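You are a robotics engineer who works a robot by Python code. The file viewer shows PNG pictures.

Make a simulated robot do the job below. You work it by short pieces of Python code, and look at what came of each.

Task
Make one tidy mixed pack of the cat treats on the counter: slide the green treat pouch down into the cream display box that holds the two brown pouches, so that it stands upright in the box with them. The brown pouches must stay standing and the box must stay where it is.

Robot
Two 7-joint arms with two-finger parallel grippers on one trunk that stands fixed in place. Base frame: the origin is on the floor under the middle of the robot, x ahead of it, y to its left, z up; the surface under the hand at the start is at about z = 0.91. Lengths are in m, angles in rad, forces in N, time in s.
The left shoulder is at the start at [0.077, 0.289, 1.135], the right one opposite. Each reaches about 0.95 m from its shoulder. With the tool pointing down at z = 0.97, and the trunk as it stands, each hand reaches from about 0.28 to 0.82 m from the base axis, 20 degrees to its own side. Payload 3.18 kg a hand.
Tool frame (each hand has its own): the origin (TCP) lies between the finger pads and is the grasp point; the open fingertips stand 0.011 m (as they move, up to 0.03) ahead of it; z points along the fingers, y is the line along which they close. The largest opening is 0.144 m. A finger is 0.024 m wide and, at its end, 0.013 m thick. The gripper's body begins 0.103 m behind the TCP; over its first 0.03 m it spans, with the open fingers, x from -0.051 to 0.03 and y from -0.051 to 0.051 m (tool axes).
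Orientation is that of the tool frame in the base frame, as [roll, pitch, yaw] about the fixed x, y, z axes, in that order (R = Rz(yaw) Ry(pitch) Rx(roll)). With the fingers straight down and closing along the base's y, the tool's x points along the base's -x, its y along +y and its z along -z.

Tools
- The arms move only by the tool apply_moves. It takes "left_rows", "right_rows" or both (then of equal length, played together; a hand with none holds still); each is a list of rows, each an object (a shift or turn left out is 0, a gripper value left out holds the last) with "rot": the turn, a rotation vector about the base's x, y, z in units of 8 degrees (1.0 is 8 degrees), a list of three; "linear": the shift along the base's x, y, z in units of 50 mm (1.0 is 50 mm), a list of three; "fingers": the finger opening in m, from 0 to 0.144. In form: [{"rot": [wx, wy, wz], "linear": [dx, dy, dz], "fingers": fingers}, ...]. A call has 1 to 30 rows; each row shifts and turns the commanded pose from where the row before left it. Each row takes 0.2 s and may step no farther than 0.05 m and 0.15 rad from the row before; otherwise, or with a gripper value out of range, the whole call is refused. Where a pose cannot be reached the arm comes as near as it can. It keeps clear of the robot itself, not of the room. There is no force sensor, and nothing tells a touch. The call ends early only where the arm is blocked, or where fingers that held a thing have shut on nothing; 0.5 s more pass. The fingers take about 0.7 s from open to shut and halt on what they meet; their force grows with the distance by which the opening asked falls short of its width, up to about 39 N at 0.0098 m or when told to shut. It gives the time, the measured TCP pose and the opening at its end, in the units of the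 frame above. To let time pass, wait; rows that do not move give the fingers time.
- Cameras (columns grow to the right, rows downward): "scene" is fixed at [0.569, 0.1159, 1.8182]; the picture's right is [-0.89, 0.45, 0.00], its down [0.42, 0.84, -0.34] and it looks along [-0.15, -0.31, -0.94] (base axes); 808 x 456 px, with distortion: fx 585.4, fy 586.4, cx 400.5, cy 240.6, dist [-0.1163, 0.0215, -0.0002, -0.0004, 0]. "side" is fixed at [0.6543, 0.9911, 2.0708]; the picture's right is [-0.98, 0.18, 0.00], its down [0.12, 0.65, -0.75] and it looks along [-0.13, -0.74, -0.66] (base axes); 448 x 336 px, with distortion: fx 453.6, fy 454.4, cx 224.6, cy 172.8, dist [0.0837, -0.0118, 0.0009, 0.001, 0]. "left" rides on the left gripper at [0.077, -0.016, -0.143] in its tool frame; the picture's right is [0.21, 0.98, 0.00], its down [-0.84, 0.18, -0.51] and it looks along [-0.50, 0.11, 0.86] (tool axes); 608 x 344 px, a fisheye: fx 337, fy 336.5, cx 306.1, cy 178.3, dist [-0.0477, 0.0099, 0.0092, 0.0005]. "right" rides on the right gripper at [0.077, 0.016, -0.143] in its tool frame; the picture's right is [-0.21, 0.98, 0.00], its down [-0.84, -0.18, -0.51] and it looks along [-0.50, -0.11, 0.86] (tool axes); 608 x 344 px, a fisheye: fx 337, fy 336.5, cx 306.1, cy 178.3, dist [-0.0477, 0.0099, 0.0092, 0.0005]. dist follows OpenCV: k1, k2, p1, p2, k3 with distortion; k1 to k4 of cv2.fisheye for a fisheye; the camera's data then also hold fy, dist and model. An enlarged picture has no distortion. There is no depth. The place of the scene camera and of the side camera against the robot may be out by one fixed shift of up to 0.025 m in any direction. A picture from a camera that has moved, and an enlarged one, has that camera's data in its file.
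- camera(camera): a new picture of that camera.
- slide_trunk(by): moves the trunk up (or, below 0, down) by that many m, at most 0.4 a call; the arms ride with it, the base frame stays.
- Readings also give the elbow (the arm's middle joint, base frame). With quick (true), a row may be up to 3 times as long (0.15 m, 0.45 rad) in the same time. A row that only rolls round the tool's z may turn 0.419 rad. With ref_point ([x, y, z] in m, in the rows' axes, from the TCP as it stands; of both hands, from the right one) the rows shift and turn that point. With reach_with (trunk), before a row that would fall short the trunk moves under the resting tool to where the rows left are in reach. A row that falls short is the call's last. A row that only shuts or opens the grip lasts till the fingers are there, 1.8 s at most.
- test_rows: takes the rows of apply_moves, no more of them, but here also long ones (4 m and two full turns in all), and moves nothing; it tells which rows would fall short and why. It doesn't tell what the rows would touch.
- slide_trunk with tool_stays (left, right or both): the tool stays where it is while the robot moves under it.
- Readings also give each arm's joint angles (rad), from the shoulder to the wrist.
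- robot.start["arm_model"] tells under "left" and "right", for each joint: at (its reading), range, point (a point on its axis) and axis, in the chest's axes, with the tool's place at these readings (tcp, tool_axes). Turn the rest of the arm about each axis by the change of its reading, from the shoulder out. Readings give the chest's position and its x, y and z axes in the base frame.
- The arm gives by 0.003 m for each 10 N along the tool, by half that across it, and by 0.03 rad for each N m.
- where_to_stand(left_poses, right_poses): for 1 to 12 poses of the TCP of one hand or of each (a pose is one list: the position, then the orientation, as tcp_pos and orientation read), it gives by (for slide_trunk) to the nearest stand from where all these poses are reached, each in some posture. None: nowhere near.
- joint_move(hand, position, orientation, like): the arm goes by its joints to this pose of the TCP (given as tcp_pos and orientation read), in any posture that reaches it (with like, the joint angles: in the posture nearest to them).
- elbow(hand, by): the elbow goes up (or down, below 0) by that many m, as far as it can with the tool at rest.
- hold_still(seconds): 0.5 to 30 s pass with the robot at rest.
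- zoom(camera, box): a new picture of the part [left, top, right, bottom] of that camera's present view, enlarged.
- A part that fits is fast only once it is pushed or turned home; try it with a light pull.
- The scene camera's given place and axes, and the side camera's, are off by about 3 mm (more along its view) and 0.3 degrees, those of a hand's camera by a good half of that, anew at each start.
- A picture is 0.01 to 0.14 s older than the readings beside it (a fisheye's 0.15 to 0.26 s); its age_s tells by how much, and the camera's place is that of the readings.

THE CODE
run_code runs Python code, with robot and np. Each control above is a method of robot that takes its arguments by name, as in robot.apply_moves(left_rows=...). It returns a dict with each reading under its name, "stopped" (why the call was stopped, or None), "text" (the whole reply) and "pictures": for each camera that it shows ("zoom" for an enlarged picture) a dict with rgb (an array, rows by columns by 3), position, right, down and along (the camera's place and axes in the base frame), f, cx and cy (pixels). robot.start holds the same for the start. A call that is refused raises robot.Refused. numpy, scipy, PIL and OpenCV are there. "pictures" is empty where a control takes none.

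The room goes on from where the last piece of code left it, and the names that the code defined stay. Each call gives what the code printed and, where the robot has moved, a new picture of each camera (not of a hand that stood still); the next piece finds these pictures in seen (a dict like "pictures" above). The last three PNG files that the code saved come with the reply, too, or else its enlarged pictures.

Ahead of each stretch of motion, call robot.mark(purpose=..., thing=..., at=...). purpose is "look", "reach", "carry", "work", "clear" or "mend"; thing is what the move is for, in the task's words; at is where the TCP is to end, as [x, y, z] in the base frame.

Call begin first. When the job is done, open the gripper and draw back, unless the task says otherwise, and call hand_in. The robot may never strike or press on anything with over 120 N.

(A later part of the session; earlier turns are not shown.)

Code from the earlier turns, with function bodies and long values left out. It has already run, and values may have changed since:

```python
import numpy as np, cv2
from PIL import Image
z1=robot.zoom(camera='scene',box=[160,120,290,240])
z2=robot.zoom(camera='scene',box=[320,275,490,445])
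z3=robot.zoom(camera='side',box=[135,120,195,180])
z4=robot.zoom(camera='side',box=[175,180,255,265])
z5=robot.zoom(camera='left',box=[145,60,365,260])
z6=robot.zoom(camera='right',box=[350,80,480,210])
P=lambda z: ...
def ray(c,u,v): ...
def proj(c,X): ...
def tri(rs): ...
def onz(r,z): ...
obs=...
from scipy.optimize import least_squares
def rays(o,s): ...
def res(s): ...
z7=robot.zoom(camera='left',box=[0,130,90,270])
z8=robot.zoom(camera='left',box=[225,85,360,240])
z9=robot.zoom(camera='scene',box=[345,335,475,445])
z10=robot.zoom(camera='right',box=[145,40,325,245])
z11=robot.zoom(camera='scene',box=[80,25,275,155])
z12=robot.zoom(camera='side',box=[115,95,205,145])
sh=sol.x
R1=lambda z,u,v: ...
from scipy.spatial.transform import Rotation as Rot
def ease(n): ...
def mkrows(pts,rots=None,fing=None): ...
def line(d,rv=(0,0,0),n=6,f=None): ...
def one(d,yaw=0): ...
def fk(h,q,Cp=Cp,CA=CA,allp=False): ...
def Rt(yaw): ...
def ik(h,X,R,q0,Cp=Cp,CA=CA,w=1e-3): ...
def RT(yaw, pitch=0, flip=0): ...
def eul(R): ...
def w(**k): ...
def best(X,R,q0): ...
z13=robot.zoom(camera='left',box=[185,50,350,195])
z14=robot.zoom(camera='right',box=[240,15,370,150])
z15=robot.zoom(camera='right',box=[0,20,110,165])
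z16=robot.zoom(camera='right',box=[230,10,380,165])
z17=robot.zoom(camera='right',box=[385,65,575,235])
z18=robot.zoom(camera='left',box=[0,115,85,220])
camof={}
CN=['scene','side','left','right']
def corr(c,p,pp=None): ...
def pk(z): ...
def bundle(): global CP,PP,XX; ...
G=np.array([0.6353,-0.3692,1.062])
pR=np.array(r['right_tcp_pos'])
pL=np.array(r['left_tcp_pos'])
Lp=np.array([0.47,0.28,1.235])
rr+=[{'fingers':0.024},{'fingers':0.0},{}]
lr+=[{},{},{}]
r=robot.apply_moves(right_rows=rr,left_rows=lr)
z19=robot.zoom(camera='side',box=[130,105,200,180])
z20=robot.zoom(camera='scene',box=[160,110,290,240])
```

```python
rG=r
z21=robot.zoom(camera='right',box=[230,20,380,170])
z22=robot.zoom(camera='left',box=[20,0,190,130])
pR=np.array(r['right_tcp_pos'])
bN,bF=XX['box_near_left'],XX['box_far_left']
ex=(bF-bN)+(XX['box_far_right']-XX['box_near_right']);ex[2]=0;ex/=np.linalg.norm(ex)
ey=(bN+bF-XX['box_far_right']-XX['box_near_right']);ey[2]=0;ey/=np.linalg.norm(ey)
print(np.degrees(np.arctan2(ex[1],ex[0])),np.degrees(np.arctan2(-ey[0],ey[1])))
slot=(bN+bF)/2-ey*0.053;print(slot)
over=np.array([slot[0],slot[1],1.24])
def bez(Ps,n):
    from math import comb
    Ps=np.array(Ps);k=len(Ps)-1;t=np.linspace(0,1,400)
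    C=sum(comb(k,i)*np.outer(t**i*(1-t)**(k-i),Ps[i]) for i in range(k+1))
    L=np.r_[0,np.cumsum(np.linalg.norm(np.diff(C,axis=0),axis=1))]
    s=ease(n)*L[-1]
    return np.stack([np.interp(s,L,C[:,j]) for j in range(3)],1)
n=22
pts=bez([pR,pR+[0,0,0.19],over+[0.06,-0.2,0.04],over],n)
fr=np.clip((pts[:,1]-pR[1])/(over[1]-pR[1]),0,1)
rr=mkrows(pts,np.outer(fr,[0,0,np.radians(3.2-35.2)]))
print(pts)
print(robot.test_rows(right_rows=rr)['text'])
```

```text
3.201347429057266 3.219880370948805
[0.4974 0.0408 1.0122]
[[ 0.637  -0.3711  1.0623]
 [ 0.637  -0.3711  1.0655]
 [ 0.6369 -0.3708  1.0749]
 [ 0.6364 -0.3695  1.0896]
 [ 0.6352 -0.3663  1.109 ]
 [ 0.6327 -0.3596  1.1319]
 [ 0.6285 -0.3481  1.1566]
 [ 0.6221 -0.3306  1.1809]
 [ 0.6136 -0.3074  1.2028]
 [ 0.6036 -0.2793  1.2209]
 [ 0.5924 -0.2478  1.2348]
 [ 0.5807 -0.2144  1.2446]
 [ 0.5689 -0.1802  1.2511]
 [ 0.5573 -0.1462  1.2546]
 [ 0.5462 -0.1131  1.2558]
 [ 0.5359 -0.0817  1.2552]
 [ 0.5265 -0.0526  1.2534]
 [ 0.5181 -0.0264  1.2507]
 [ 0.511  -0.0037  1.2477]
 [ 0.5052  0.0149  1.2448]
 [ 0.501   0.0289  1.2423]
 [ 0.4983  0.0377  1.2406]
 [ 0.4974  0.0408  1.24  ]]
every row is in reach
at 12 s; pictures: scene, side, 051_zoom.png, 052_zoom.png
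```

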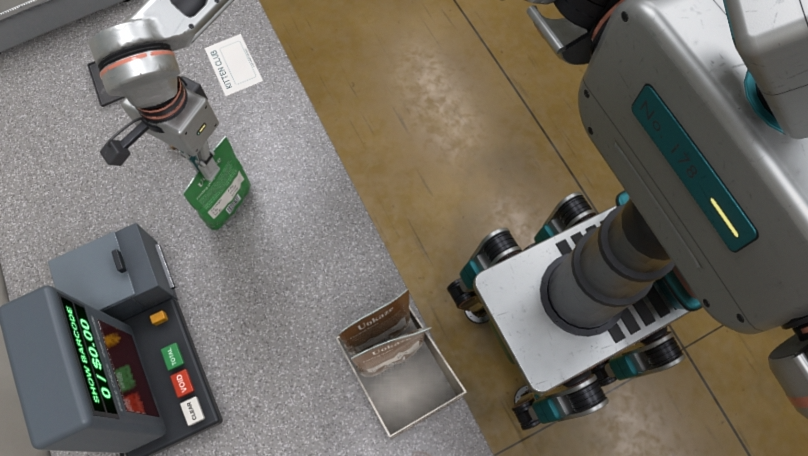

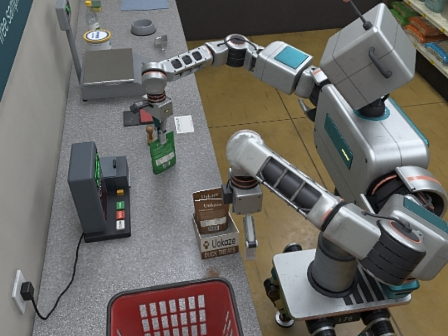

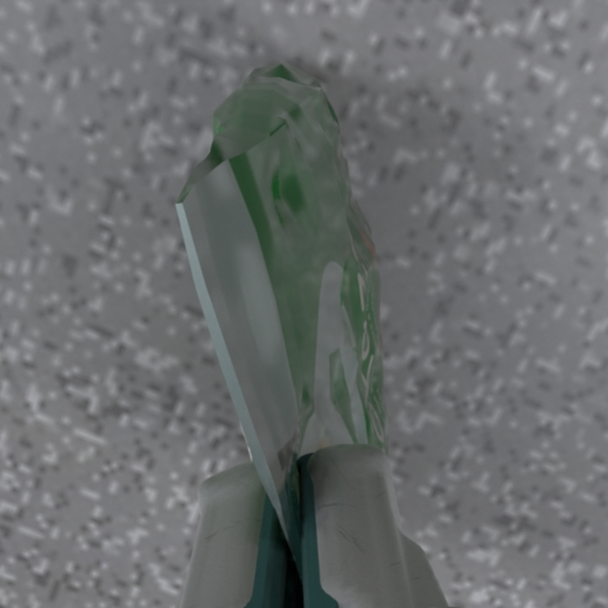

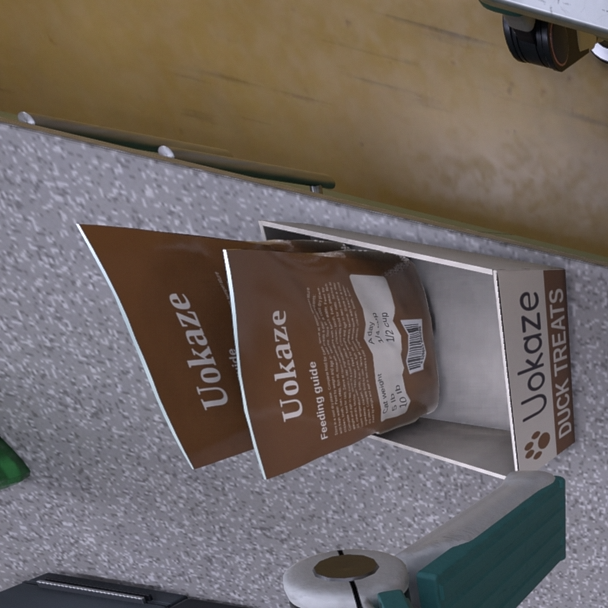

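```python
robot.mark(purpose='carry',thing='green treat pouch',at=[float(slot[0]),float(slot[1]),1.064])
r=robot.apply_moves(right_rows=rr);print(r['text'])
z23=robot.zoom(camera='right',box=[200,0,400,170])
z24=robot.zoom(camera='side',box=[165,145,260,265])
```

```text
time: 17.1
left_tcp_pos: [0.4684, 0.2795, 1.237]
left_orientation: [3.139, 0.0, -3.139]
left_finger_gap: 0.1441
left_joint angles: [2.335, 0.808, -1.869, 1.794, -1.758, 2.14, -2.932]
left_elbow: [0.2553, 0.5287, 1.4218]
right_tcp_pos: [0.4954, 0.0428, 1.2393]
right_orientation: [3.14, -0.002, 0.056]
right_finger_gap: 0.0014
right_joint angles: [2.053, 0.01, -1.513, 1.222, -1.934, 2.232, 0.421]
right_elbow: [0.3734, -0.2627, 1.4069]
right joints allow a turn about the tool's z of: [2.967, -3.491]
trunk travel left (down, up): [-0.317, 0.052]
chest position: [0.0304, 0.0005, 1.2394]
chest axes: [[1.0, 0.0, -0.0035], [0.0, 1.0, 0.0], [0.0035, 0.0, 1.0]]
at 18 s; pictures: scene, right, side, 056_zoom.png, 057_zoom.png
```

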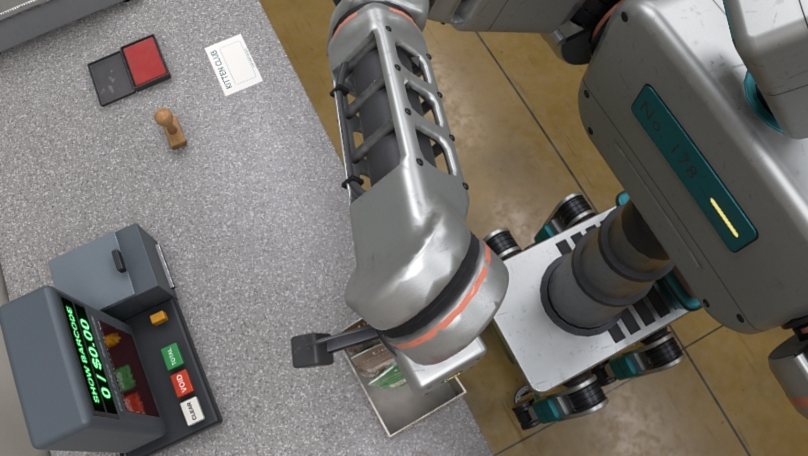

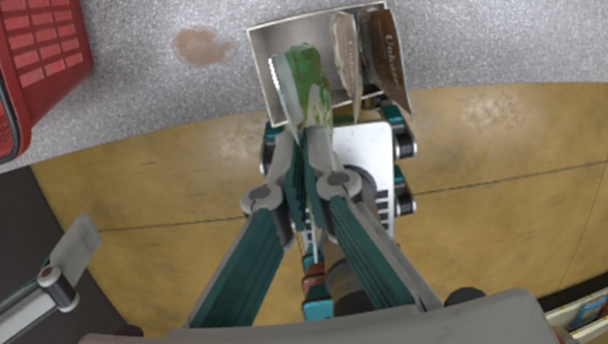

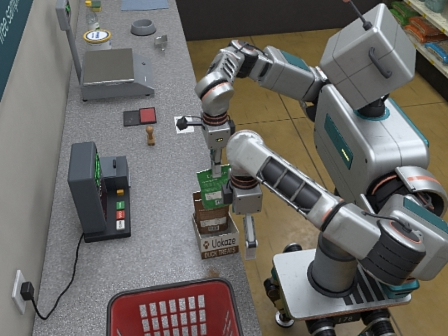

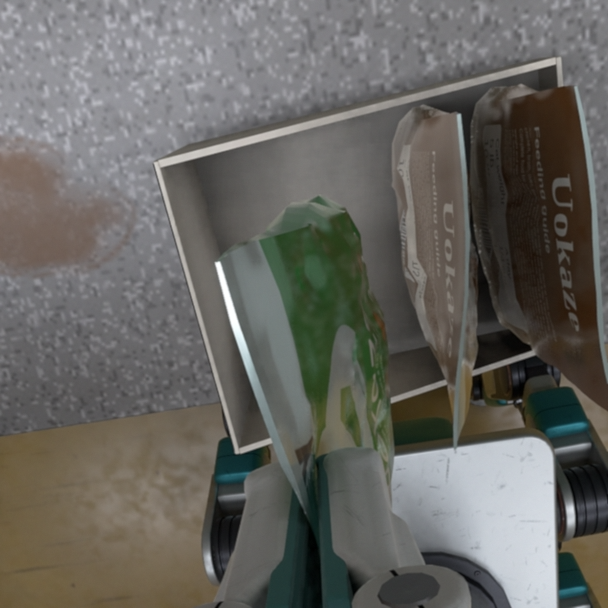

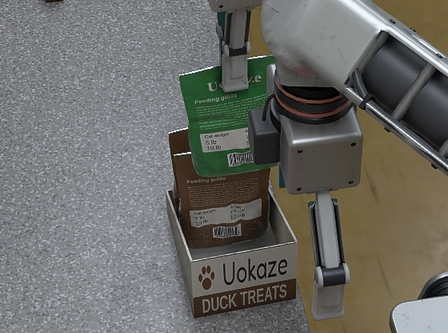

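```python
z25=robot.zoom(camera='right',box=[230,20,380,170])
z26=robot.zoom(camera='left',box=[0,5,175,160])
z27=robot.zoom(camera='side',box=[185,158,245,214])
```

```text
at 18 s; pictures: 059_zoom.png, 060_zoom.png, 061_zoom.png
```

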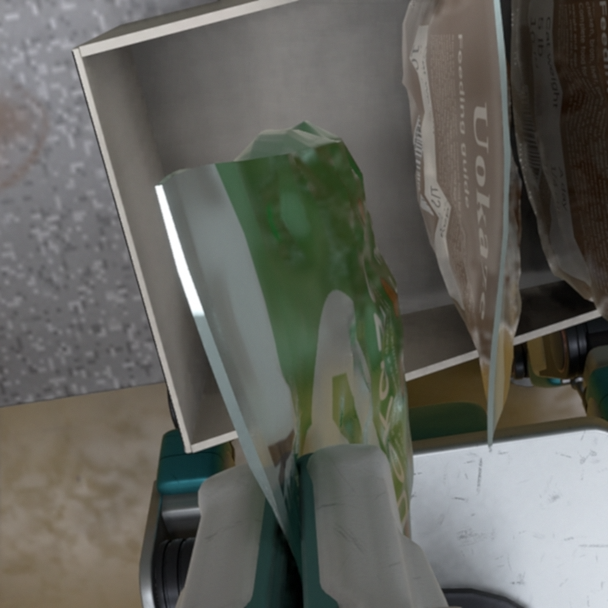

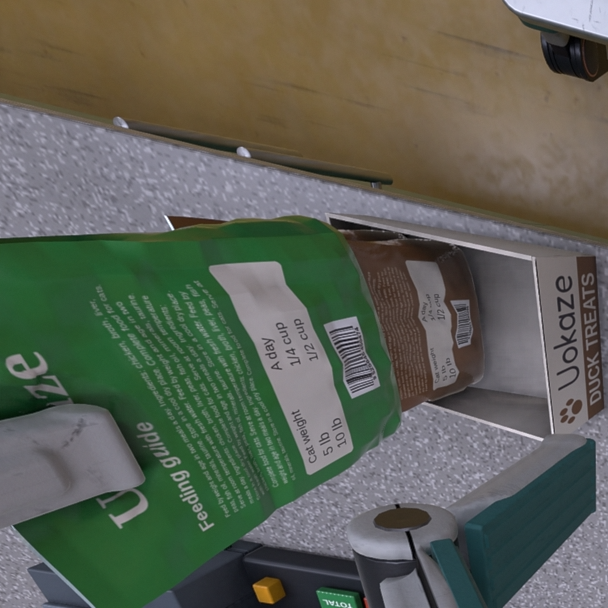

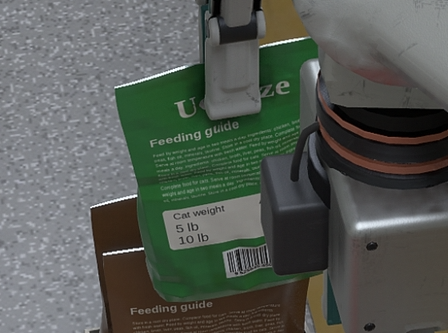

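```python
z28=robot.zoom(camera='left',box=[0,10,120,150])
for z in (z22,z26,z28): camof[id(z)]='left'
for z in (z21,z23,z25): camof[id(z)]='right'
for z in (z19,z24,z27): camof[id(z)]='side'
camof[id(z20)]='scene'
obs['box_far_left']+=[(z23,154,162),(z25,73,49)]
obs['box_near_left']+=[(z23,236,455),(z25,187,452),(z22,497,269),(z26,538,256)]
obs['box_far_right']+=[(z23,561,57)]
obs['box_near_right']+=[(z22,259,221)]
obs['box_near_left_bot']+=[(z22,565,269)]
obs['box_far_left_bot']+=[(z22,574,442)]
obs['b2F']+=[(z23,459,113),(z22,266,478)]
obs['b2N']+=[(z23,455,448),(z22,224,250)]
obs['b1F']+=[(z23,577,87),(z22,194,468)]
obs['b1N']+=[(z22,77,224)]
obs['h_gF']=[(z27,115,87),(z25,158,186)]
obs['h_bar2']=[(z27,227,278),(z26,380,386)]
obs['h_bar3']=[(z27,223,250),(z26,352,398)]
bundle()
def C(z): return corr(P(z),CP[camof[id(z)]],PP.get(pk(z)))
def onpl(r_,p0,n_):
    o,d=r_;return o+d*((p0-o)@n_)/(d@n_)
pR=np.array(r['right_tcp_pos'])
bN,bF=XX['box_near_left'],XX['box_far_left'];b0=(bN+bF)/2
def bx(X): return np.array([(X-b0)@ex,(X-b0)@ey,X[2]])
print('tcp',bx(pR),'half width',bx(bF))
for k in ('h_gF','h_bar2','h_bar3'): print(k,bx(XX[k]))
g0=(XX['gN']+XX['gF'])/2;gx=XX['gF']-XX['gN'];gx[2]=0;gx/=np.linalg.norm(gx);gy=np.cross([0,0,1],gx)
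for k in ('gF','bar1','bar2','bar3','bar4'): print('orig',k,np.array([(XX[k]-g0)@gx,(XX[k]-g0)@gy,XX[k][2]]))
```

```text
rms 0.6252673962991909 4.451609834974984
scene [ 0.0163 -0.0046 -0.0137  0.0036  0.0016 -0.0026]
side [ 0.0099 -0.0025 -0.0147 -0.0001  0.0004 -0.0019]
left [-0.0003  0.0005  0.0014  0.0012  0.0007 -0.0001]
right [ 0.0002 -0.0012 -0.0015  0.0039 -0.0006  0.0004]
left [0.34 0.03 1.28] [-0.0004  0.0005  0.0001 -0.0006 -0.0001  0.0016]
left [0.34 0.03 1.38] [ 0.0004 -0.0003 -0.0001  0.0007 -0.0001 -0.0012]
left [0.39 0.26 1.38] [-0.0001 -0.      0.0003  0.0006  0.0006 -0.0003]
right [ 0.44 -0.47  1.38] [-0.0001 -0.0003  0.      0.0005 -0.0003 -0.0007]
right [0.57 0.03 1.38] [ 0.0001  0.0001 -0.0001 -0.0018  0.0008 -0.0004]
right [ 0.71 -0.34  1.34] [-0.     -0.0001 -0.0002  0.0045 -0.0008  0.0013]
gN [ 0.5893 -0.3996  1.0661] [0.0007 0.0007 0.0015]
gF [ 0.6802 -0.3352  1.0655] [0.0007 0.0007 0.0015]
box_near_left [0.4344 0.0912 1.0113] [0.0009 0.001  0.0016]
box_far_left [0.5558 0.0979 1.0107] [0.0008 0.001  0.0016]
box_far_right [ 0.565  -0.071   0.9496] [0.0008 0.0009 0.0017]
b2N [ 0.4453 -0.0012  1.0694] [0.0008 0.0008 0.0014]
b2F [ 0.5573 -0.0114  1.0687] [0.0008 0.0008 0.0014]
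b1F [ 0.5592 -0.048   1.0687] [0.0007 0.0008 0.0014]
b1N [ 0.4482 -0.0621  1.0695] [0.0008 0.0008 0.0014]
box_near_right [ 0.4442 -0.0777  0.9507] [0.0009 0.0009 0.0017]
card1 [ 0.4908 -0.586   0.9132] [0.0009 0.0014 0.0026]
card2 [ 0.5664 -0.5864  0.912 ] [0.0009 0.0014 0.0025]
card3 [ 0.566  -0.7116  0.9139] [0.0011 0.0024 0.0033]
knob [ 0.6789 -0.5503  0.9718] [0.001  0.0012 0.0022]
box_far_left_bot [0.5553 0.0978 0.9107] [0.0009 0.0011 0.0018]
box_near_left_bot [0.4346 0.0914 0.9119] [0.001  0.0011 0.002 ]
bar1 [ 0.6136 -0.3658  0.9281] [0.0009 0.0013 0.0021]
bar2 [ 0.6409 -0.3465  0.9291] [0.0009 0.0012 0.0021]
bar3 [ 0.6416 -0.3474  0.9482] [0.0009 0.0012 0.002 ]
bar4 [ 0.6136 -0.3656  0.9479] [0.0009 0.0012 0.002 ]
h_gF [0.552  0.0497 1.2391] [0.0008 0.0008 0.0017]
h_bar2 [0.501  0.053  1.1053] [0.0009 0.0017 0.0023]
h_bar3 [0.5026 0.053  1.1249] [0.0009 0.0017 0.0022]
tcp [-0.0026 -0.0517  1.2393] half width [ 0.0608 -0.      1.0107]
h_gF [ 0.0543 -0.0479  1.2391]
h_bar2 [ 0.0036 -0.0418  1.1053]
h_bar3 [ 0.0052 -0.0419  1.1249]
orig gF [ 0.0557 -0.      1.0655]
orig bar1 [-0.0163  0.0135  0.9281]
orig bar2 [0.017  0.0135 0.9291]
orig bar3 [0.0171 0.0123 0.9482]
orig bar4 [-0.0163  0.0137  0.9479]
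at 18 s; pictures: 062_zoom.png
```

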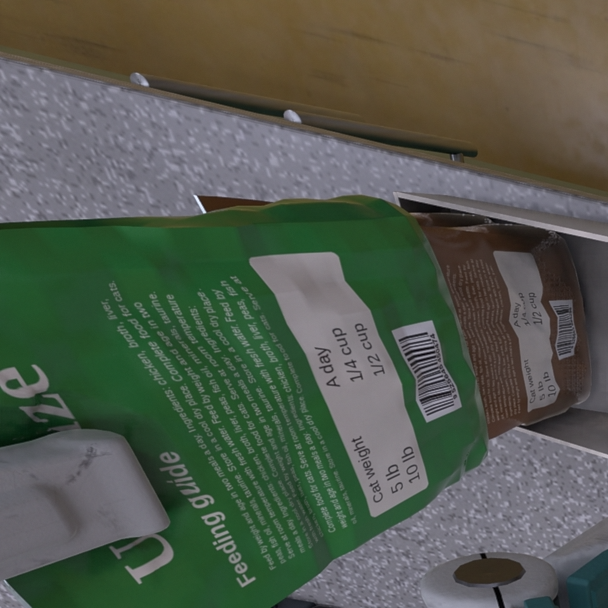

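```python
GB=np.stack([gx,gy,[0,0,1]],1)
MOD={k:GB.T@(XX[k]-g0) for k in ('gN','gF','bar1','bar2','bar3','bar4')}
BB=np.stack([ex,np.cross([0,0,1],ex),[0,0,1]],1)
def fitpose(ob,p0):
    def f(v):
        R=BB@Rot.from_rotvec(v[3:]).as_matrix()
        return np.concatenate([proj(C(z),v[:3]+R@MOD[k])[0]-[u,w_] for k,z,u,w_ in ob])
    s=least_squares(f,np.r_[p0,0,0,0],loss='soft_l1',f_scale=2)
    R=BB@Rot.from_rotvec(s.x[3:]).as_matrix()
    print('res',s.fun.round(1));print('top',bx(s.x[:3]),'rot deg',np.degrees(s.x[3:]),'foot',bx(s.x[:3]+R@[0,0,-0.155]))
    return s.x[:3],R
ob=[('gF',z27,115,87),('gF',z25,158,186),('gN',z27,311,37),('bar2',z27,227,278),('bar3',z27,223,250),
    ('bar4',z28,391,330),('bar1',z28,431,320),('bar2',z28,461,406),('bar3',z28,426,422)]
gp,gR=fitpose(ob,pR)
def rect(z,o,R,W=0.16,H=0.2,s=3000,off=0.0):
    c=C(z);xs=np.arange(int(W*s))/s-W/2;zs=0.02-np.arange(int(H*s))/s
    A,B=np.meshgrid(-xs,zs)
    X=o+np.stack([A.ravel(),np.full(A.size,off),B.ravel()],1)@R.T
    uv=proj(c,X).astype(np.float32).reshape(A.shape+(2,))
    im=cv2.remap(np.ascontiguousarray(c['rgb']),uv[...,0],uv[...,1],cv2.INTER_LINEAR)
    for x in (-0.058,0,0.058): cv2.line(im,(int((x+W/2)*s),0),(int((x+W/2)*s),im.shape[0]),(255,0,0),1)
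    return im
Image.fromarray(np.hstack([rect(z18,g0,GB),rect(z3,g0,GB),rect(z26,pR,BB),rect(z27,pR,BB)])).save('rect.png')
```

```text
res [ 0.9  1.3  0.  -0.4 30.9 -5.7 -0.3 -1.4 -0.2  0.3  1.8  1.4 -0.5 -0.3 -0.1 -0.1 -0.1 -0.7]
top [-0.0012 -0.0498  1.2434] rot deg [-2.7244  4.9751  2.1769] foot [-0.0145 -0.0574  1.0891]
at 18 s; pictures: rect.png
```

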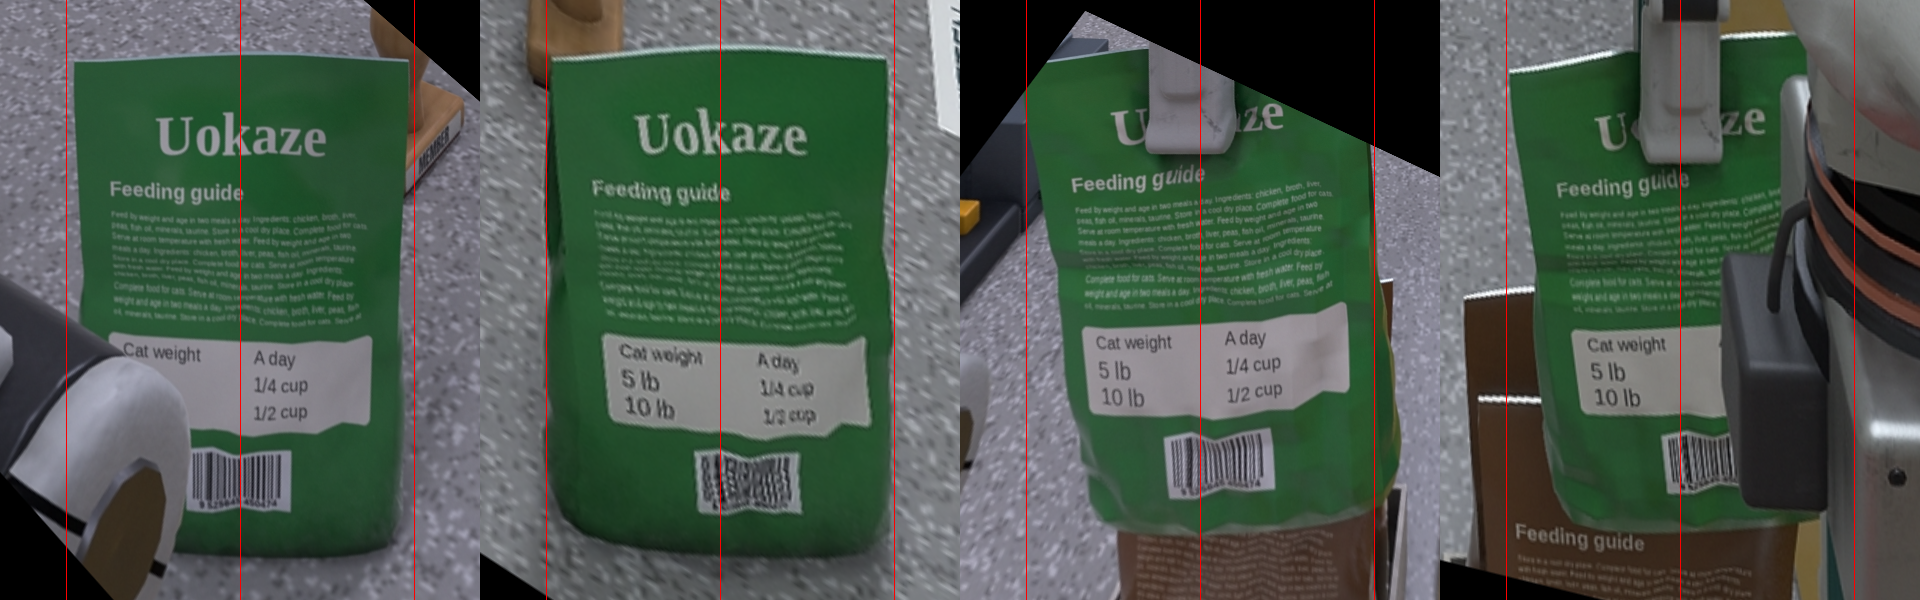

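```python
ob=[o for o in ob if o[0]!='gN']
gp,gR=fitpose(ob,pR)
dR=Rot.from_matrix(BB@gR.T)
top_t=b0+ey*-0.052;top_t[2]=1.172
tcp_t=top_t+dR.apply(pR-gp)
print(np.degrees(dR.as_rotvec()),tcp_t,bx(tcp_t))
rr=line(tcp_t-pR,dR.as_rotvec(),6)
r=robot.apply_moves(right_rows=rr);print(r['text'])
z29=robot.zoom(camera='right',box=[210,0,390,160])
z30=robot.zoom(camera='left',box=[0,5,175,160])
z31=robot.zoom(camera='side',box=[180,170,250,260])
camof[id(z29)]='right';camof[id(z30)]='left';camof[id(z31)]='side'
```

```text
res [ 0.7  0.3  0.1 -0.1  0.4 -1.2  0.3  0.1  0.5  1.3 -1.  -0.3  0.7  0.2  0.1 -0.3]
top [-0.0011 -0.0507  1.244 ] rot deg [-2.0594  4.9945  2.9854] foot [-0.0145 -0.0566  1.0897]
[ 2.3351 -4.8717 -2.9854] [0.497  0.0418 1.1672] [-0.0011 -0.0528  1.1672]
time: 20.1
left_tcp_pos: [0.4685, 0.2794, 1.237]
left_orientation: [3.139, 0.0, -3.139]
left_finger_gap: 0.1441
left_joint angles: [2.335, 0.808, -1.869, 1.794, -1.758, 2.14, -2.932]
left_elbow: [0.2553, 0.5287, 1.4218]
right_tcp_pos: [0.4982, 0.0416, 1.1684]
right_orientation: [-3.104, -0.085, 0.004]
right_finger_gap: 0.0014
right_joint angles: [1.901, 0.091, -1.48, 1.463, -2.026, 2.054, 0.705]
right_elbow: [0.396, -0.2876, 1.3596]
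right joints allow a turn about the tool's z of: [2.618, -3.665]
trunk travel left (down, up): [-0.317, 0.052]
chest position: [0.0305, 0.0004, 1.2394]
chest axes: [[1.0, 0.0, -0.0035], [0.0, 1.0, 0.0001], [0.0035, -0.0001, 1.0]]
at 22 s; pictures: scene, right, side, 064_zoom.png, 065_zoom.png, 066_zoom.png
```

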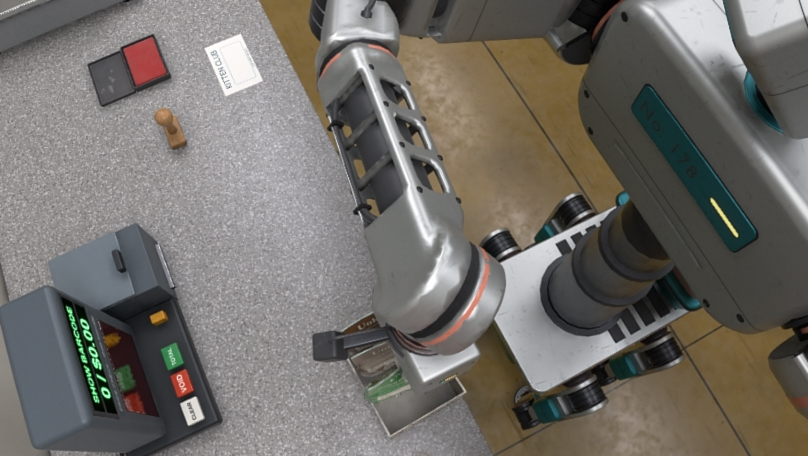

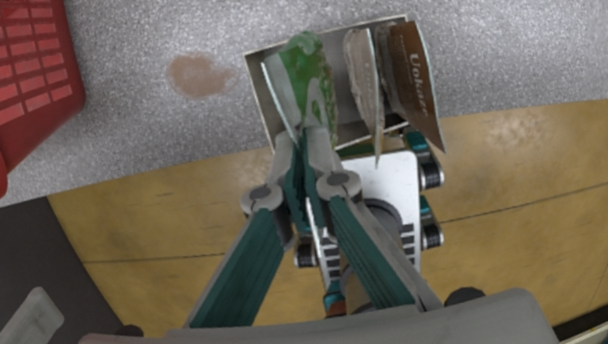

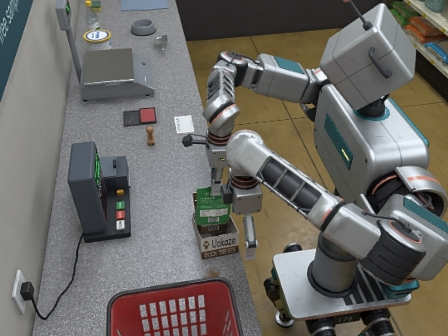

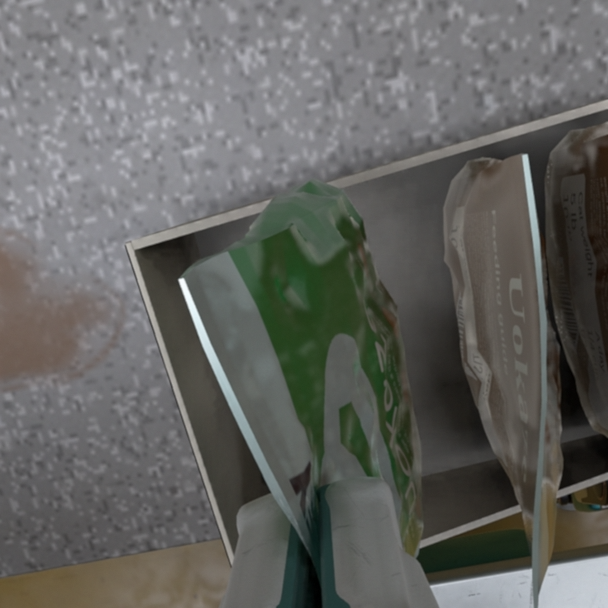

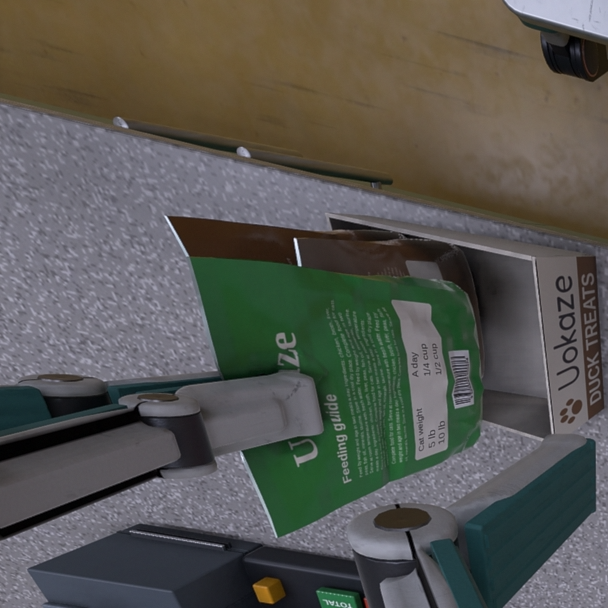

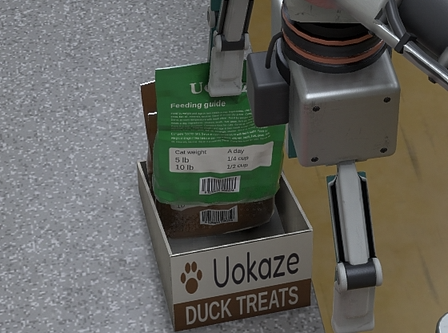

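```python
pR=np.array(r['right_tcp_pos'])
ob=[('gF',z31,155,68),('gF',z29,181,280),('gF',z30,276,537),('gN',z30,188,257),
    ('bar4',z30,450,351),('bar1',z30,469,350),('bar2',z30,474,404),('bar3',z30,455,409),
    ('bar3',z31,199,179),('bar2',z31,200,194),('bar1',z31,239,191),('bar4',z31,240,177)]
gp,gR=fitpose(ob,pR)
ims=[rect(z30,np.r_[(b0-0.052*ey)[:2],1.17],BB)]
for i in range(3):
    z=robot.zoom(camera='left',box=[0,5,175,160]);camof[id(z)]='left';print({k:v for k,v in z.items() if k!='pictures'})
    ims.append(rect(z,np.r_[(b0-0.052*ey)[:2],1.17],BB))
Image.fromarray(np.hstack(ims)).save('rect.png')
```

```text
res [ 0.   0.3  0.8  1.4  1.2  4.1 -0.4  3.9  0.4  1.1  0.7 -1.1  0.6 -1.5  0.  -1.   0.2 -1.2 -1.6  0.4 -1.4  0.2 -0.9 -2. ]
top [ 0.0018 -0.048   1.1736] rot deg [-0.6142 -4.0114 -1.6439] foot [ 0.0126 -0.0498  1.019 ]
{'stopped': None, 'text': '1.52 times; it has an f, cx and cy of its own', '1.52 times; it has an f, cx and cy of its own': ''}
{'stopped': None, 'text': '1.52 times; it has an f, cx and cy of its own', '1.52 times; it has an f, cx and cy of its own': ''}
{'stopped': None, 'text': '1.52 times; it has an f, cx and cy of its own', '1.52 times; it has an f, cx and cy of its own': ''}
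at 27 s; pictures: rect.png
```

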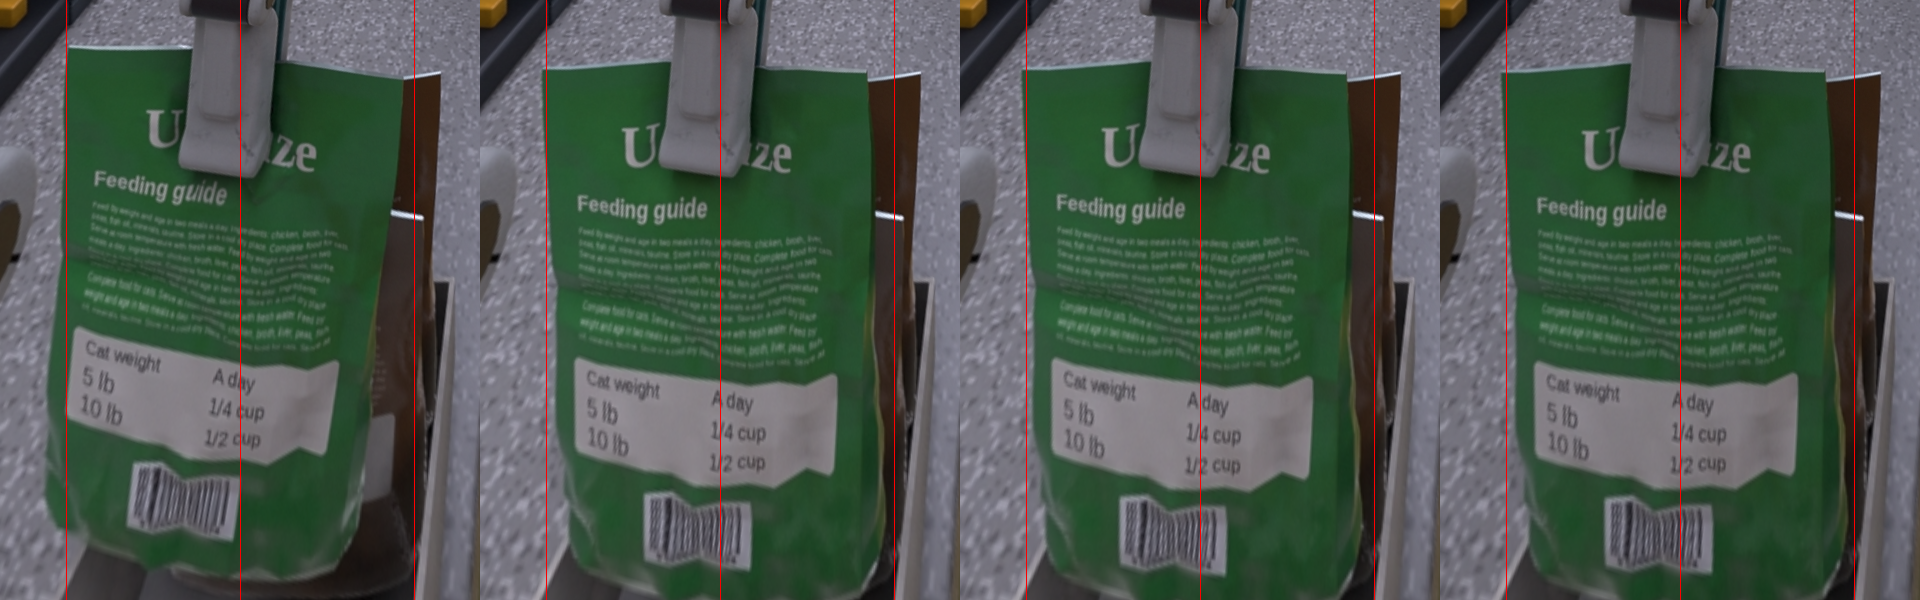

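```python
O=np.r_[(b0-0.052*ey)[:2],1.17]
ref=cv2.resize(ims[-1],None,fx=1/3,fy=1/3,interpolation=cv2.INTER_AREA)
z32=robot.zoom(camera='left',box=[0,5,175,160]);camof[id(z32)]='left'
cur=rect(z32,O,BB,H=0.22,s=1000)
T=ref[118:194,28:124,1]
m=cv2.matchTemplate(cv2.medianBlur(np.ascontiguousarray(cur[...,1]),3),cv2.medianBlur(np.ascontiguousarray(T),3),cv2.TM_CCOEFF_NORMED)
_,sc_,_,loc=cv2.minMaxLoc(m);dx=-(loc[0]-28)/1000;dz=-(loc[1]-118)/1000
print(sc_,dx,dz)
if sc_>0.7 and abs(dx)<0.0045:
    d=-(0.001+dx*0.7)*ex-0.002*ey+np.array([0,0,-0.097-dz])
    r=robot.apply_moves(right_rows=line(d,n=10));print(r['text'])
z33=robot.zoom(camera='right',box=[190,0,450,200])
z34=robot.zoom(camera='left',box=[20,0,190,130])
z35=robot.zoom(camera='side',box=[175,180,255,265])
camof[id(z33)]='right';camof[id(z34)]='left';camof[id(z35)]='side'
```

```text
0.9620792865753174 0.0 -0.001
time: 33.4
left_tcp_pos: [0.4684, 0.2795, 1.237]
left_orientation: [3.139, 0.0, -3.139]
left_finger_gap: 0.1441
left_joint angles: [2.335, 0.808, -1.869, 1.792, -1.758, 2.142, -2.932]
left_elbow: [0.2553, 0.5287, 1.4218]
right_tcp_pos: [0.4964, 0.0396, 1.0715]
right_orientation: [-3.104, -0.088, 0.002]
right_finger_gap: 0.0008
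right_joint angles: [1.726, 0.117, -1.518, 1.58, -2.133, 1.941, 0.833]
right_elbow: [0.4094, -0.3018, 1.2942]
right joints allow a turn about the tool's z of: [2.443, -3.84]
trunk travel left (down, up): [-0.317, 0.052]
chest position: [0.0304, 0.0005, 1.2391]
chest axes: [[1.0, 0.0, -0.0036], [0.0, 1.0, 0.0], [0.0036, 0.0, 1.0]]
at 35 s; pictures: scene, right, side, 073_zoom.png, 074_zoom.png, 075_zoom.png
```

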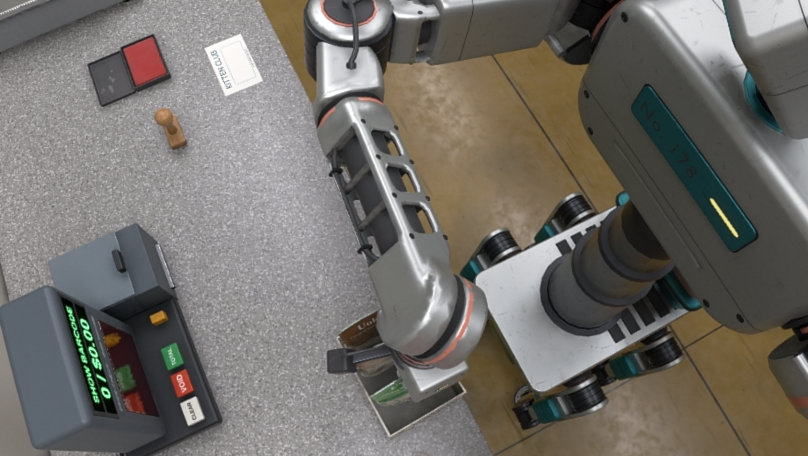

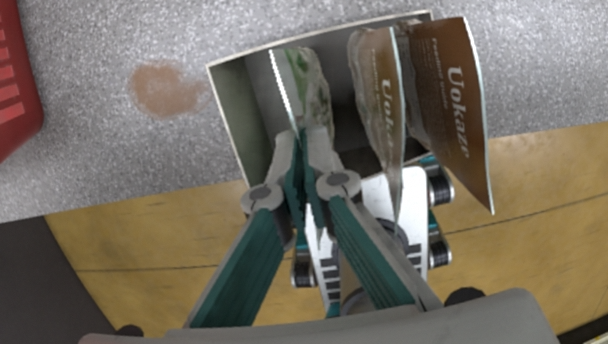

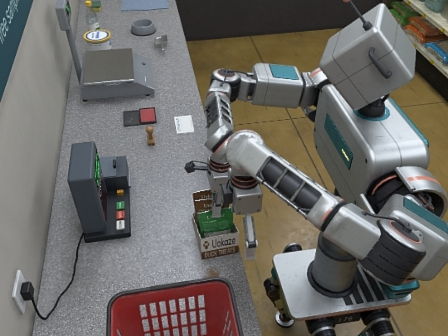

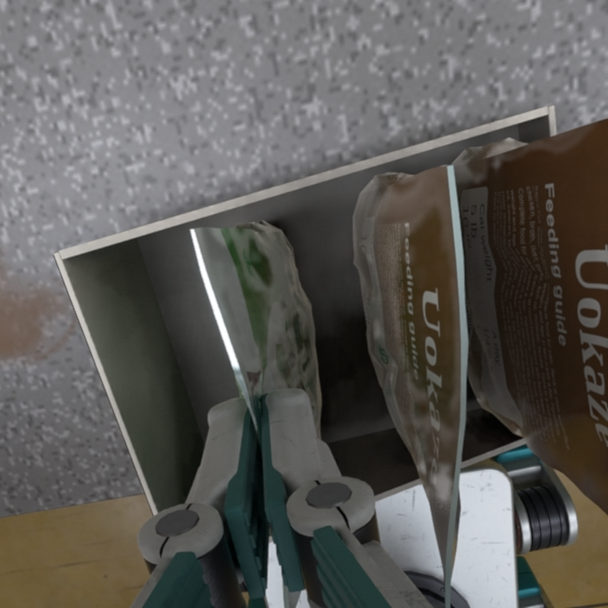

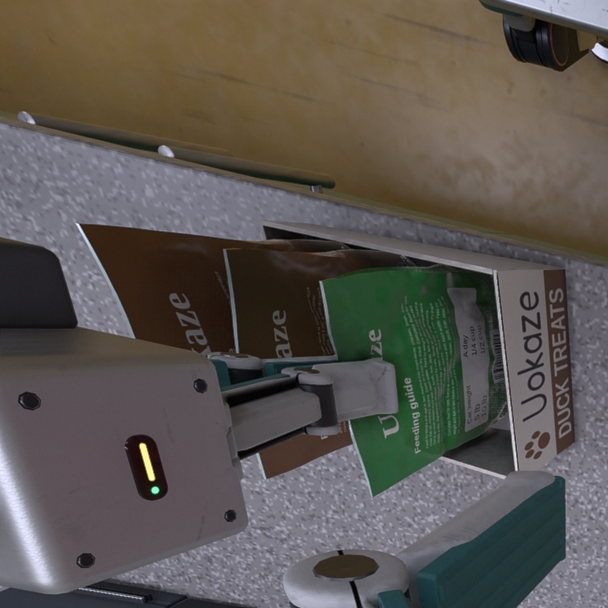

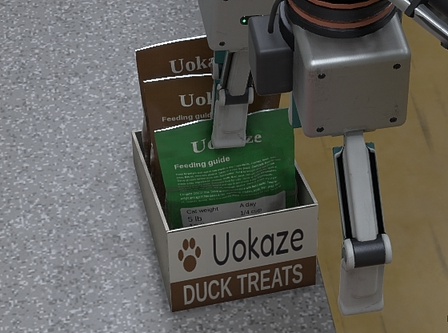

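```python
F=tri([ray(C(z33),193,229),ray(C(z34),372,497),ray(C(z35),153,131)]);print(F,bx(F[0]))
N=tri([ray(C(z34),320,280),ray(C(z35),290,108)]);print(N,bx(N[0]))
print('near by width',[bx(onpl(ray(C(z34),320,280),b0+y*ey,ey)) for y in (-0.045,-0.05,-0.055)])
for nm,a,b in [('label far top',(z34,464,432),(z35,180,209)),('label near top',(z34,447,288),(z35,286,191))]:
    t=tri([ray(C(a[0]),*a[1:]),ray(C(b[0]),*b[1:])]);print(nm,bx(t[0]),t[1])
for nm,a,b in [('orig label far top',(z7,281,341),(z3,173,225)),('orig near top',(z7,64,168),(z3,271,170))]:
    t=tri([ray(C(a[0]),*a[1:]),ray(C(b[0]),*b[1:])]);print(nm,GB.T@(t[0]-g0),t[0][2],t[1])
print('tcp',bx(np.array(r['right_tcp_pos'])))
z36=robot.zoom(camera='scene',box=[345,345,475,445]);camof[id(z36)]='scene'
```

```text
(array([0.5573, 0.0432, 1.068 ]), [0.0008, 0.0007, 0.0002]) [ 0.0592 -0.0547  1.068 ]
(array([0.4485, 0.0413, 1.0726]), [0.0007, 0.0007]) [-0.0495 -0.0505  1.0726]
near by width [array([-0.0504, -0.045 ,  1.0813]), array([-0.0494, -0.05  ,  1.0745]), array([-0.0485, -0.055 ,  1.0677])]
label far top [ 0.0423 -0.0461  0.982 ] [0.0007, 0.0007]
label near top [-0.0448 -0.0413  0.986 ] [0.0006, 0.0006]
orig label far top [ 0.0431  0.0072 -0.0857] 0.9801 [0.0007, 0.0007]
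orig near top [-0.0432  0.0084 -0.0856] 0.9802 [0.0001, 0.0001]
tcp [-0.0018 -0.0549  1.0715]
at 39 s; pictures: 077_zoom.png
```

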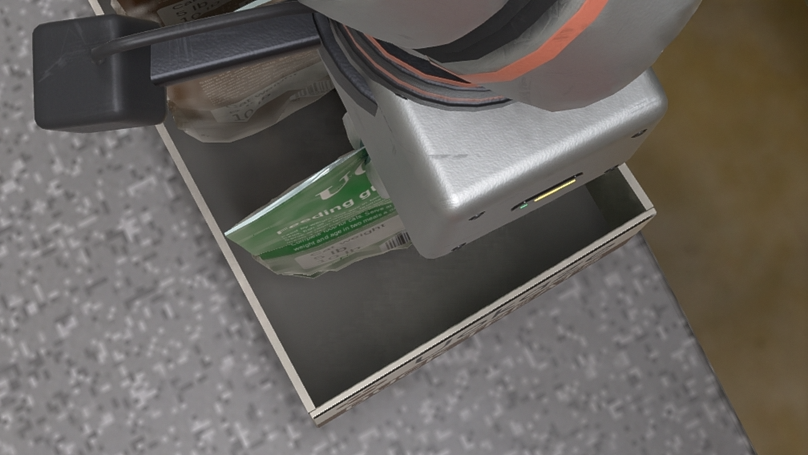

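```python
r=robot.apply_moves(right_rows=line(-0.0035*ex+np.array([0,0,-0.0022]),n=2))
pR=np.array(r['right_tcp_pos'])
up=pR+np.array([-0.005,-0.05,0.17])
robot.mark(purpose='clear',thing='green treat pouch',at=up.tolist())
pts=bez([pR,pR+[0,0,0.09],pR+[0,0,0.15],up],10)
rr=[{'fingers':0.014},{'fingers':0.032}]+mkrows(pts,fing=[0.032]*5+[0.04,0.055,0.07,0.08,0.085,0.085])
r=robot.apply_moves(right_rows=rr);print(r['text'])
z37=robot.zoom(camera='right',box=[150,0,400,170])
z38=robot.zoom(camera='left',box=[20,0,190,130])
z39=robot.zoom(camera='side',box=[175,180,255,265])
camof[id(z37)]='right';camof[id(z38)]='left';camof[id(z39)]='side'
```

```text
time: 44.3
left_tcp_pos: [0.4685, 0.2795, 1.2369]
left_orientation: [3.139, 0.0, -3.139]
left_finger_gap: 0.1441
left_joint angles: [2.334, 0.808, -1.869, 1.794, -1.758, 2.14, -2.932]
left_elbow: [0.2553, 0.5287, 1.4218]
right_tcp_pos: [0.4892, -0.01, 1.2386]
right_orientation: [-3.101, -0.091, 0.002]
right_finger_gap: 0.0845
right_joint angles: [2.019, 0.208, -1.442, 1.504, -1.981, 2.173, 0.597]
right_elbow: [0.3752, -0.3325, 1.3997]
right joints allow a turn about the tool's z of: [2.793, -3.665]
trunk travel left (down, up): [-0.317, 0.052]
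chest position: [0.0305, 0.0005, 1.2395]
chest axes: [[1.0, 0.0, -0.0035], [0.0, 1.0, 0.0], [0.0035, 0.0, 1.0]]
at 44 s; pictures: scene, right, side, 080_zoom.png, 081_zoom.png, 082_zoom.png
```

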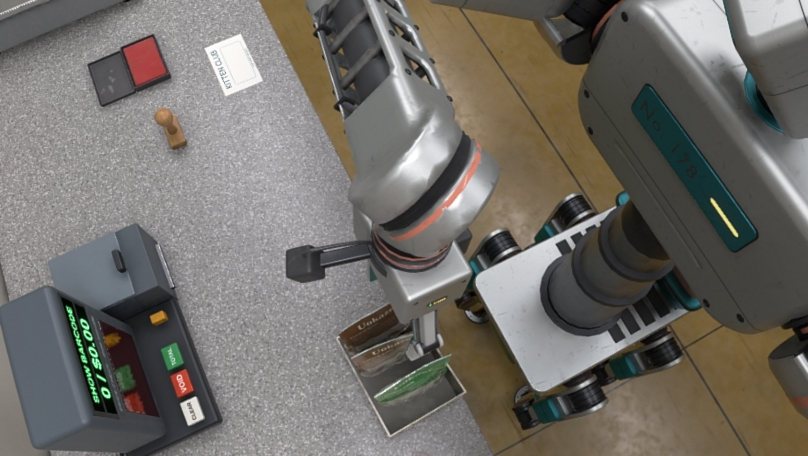

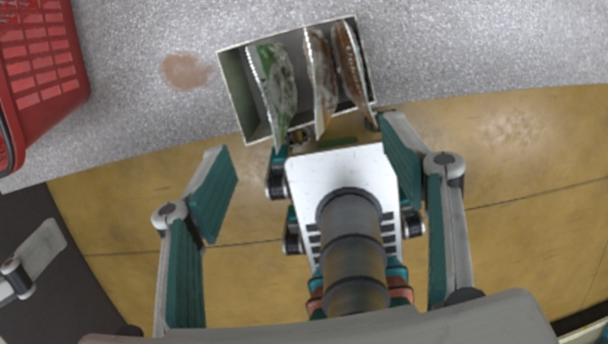

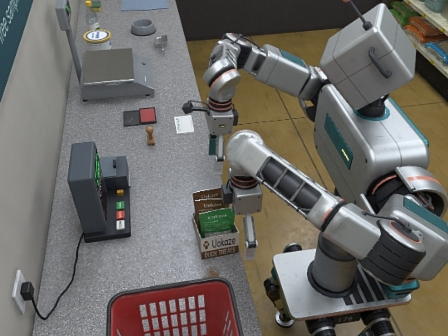

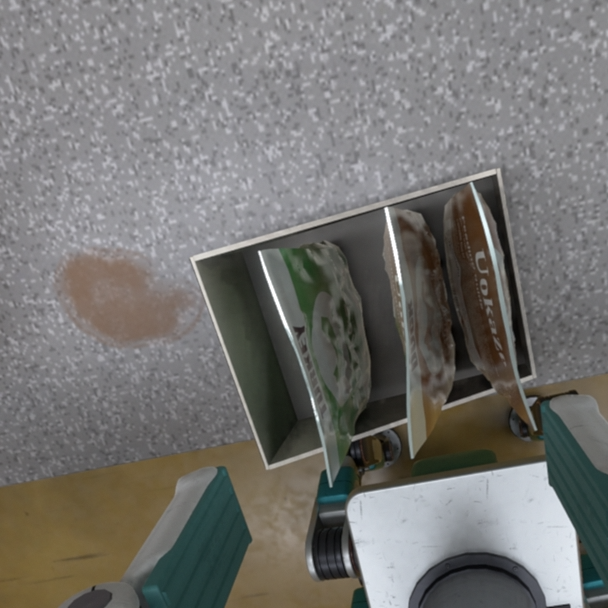

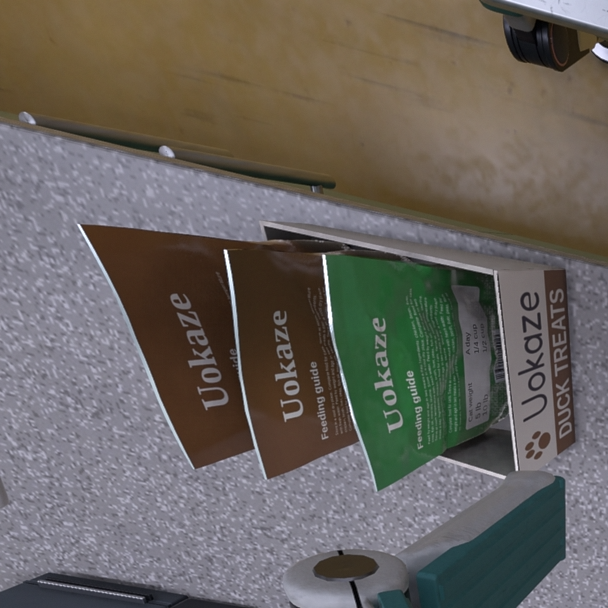

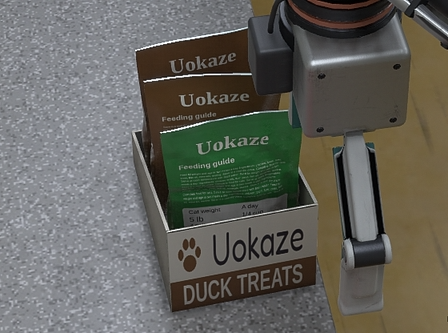

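```python
F=tri([ray(C(z37),260,251),ray(C(z38),377,491),ray(C(z39),159,133)]);print(F,bx(F[0]))
N=tri([ray(C(z37),331,487),ray(C(z38),324,254)]);print(N,bx(N[0]))
for nm,a,b in [('label far top',(z38,466,430),(z39,183,209)),('label near top',(z38,452,286),(z39,287,192))]:
    t=tri([ray(C(a[0]),*a[1:]),ray(C(b[0]),*b[1:])]);print(nm,bx(t[0]),t[1])
z40=robot.zoom(camera='left',box=[20,0,190,130])
z41=robot.zoom(camera='scene',box=[320,275,490,445])
```

```text
(array([0.5536, 0.0439, 1.0653]), [0.0007, 0.0005, 0.001]) [ 0.0556 -0.0538  1.0653]
(array([0.4387, 0.0392, 1.0653]), [0.0, 0.0]) [-0.0594 -0.0521  1.0653]
label far top [ 0.0402 -0.0436  0.984 ] [0.0006, 0.0006]
label near top [-0.0458 -0.0388  0.9863] [0.0003, 0.0003]
at 44 s; pictures: 084_zoom.png, 085_zoom.png
```

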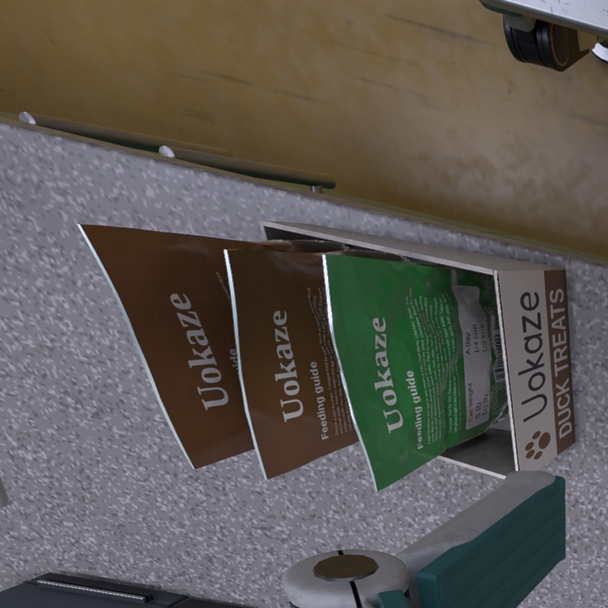

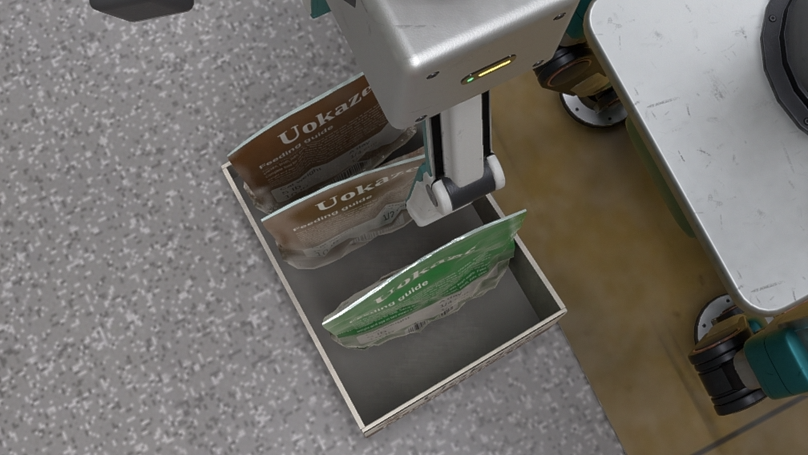

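Request:
hand_in()

```text
Handed in.
```

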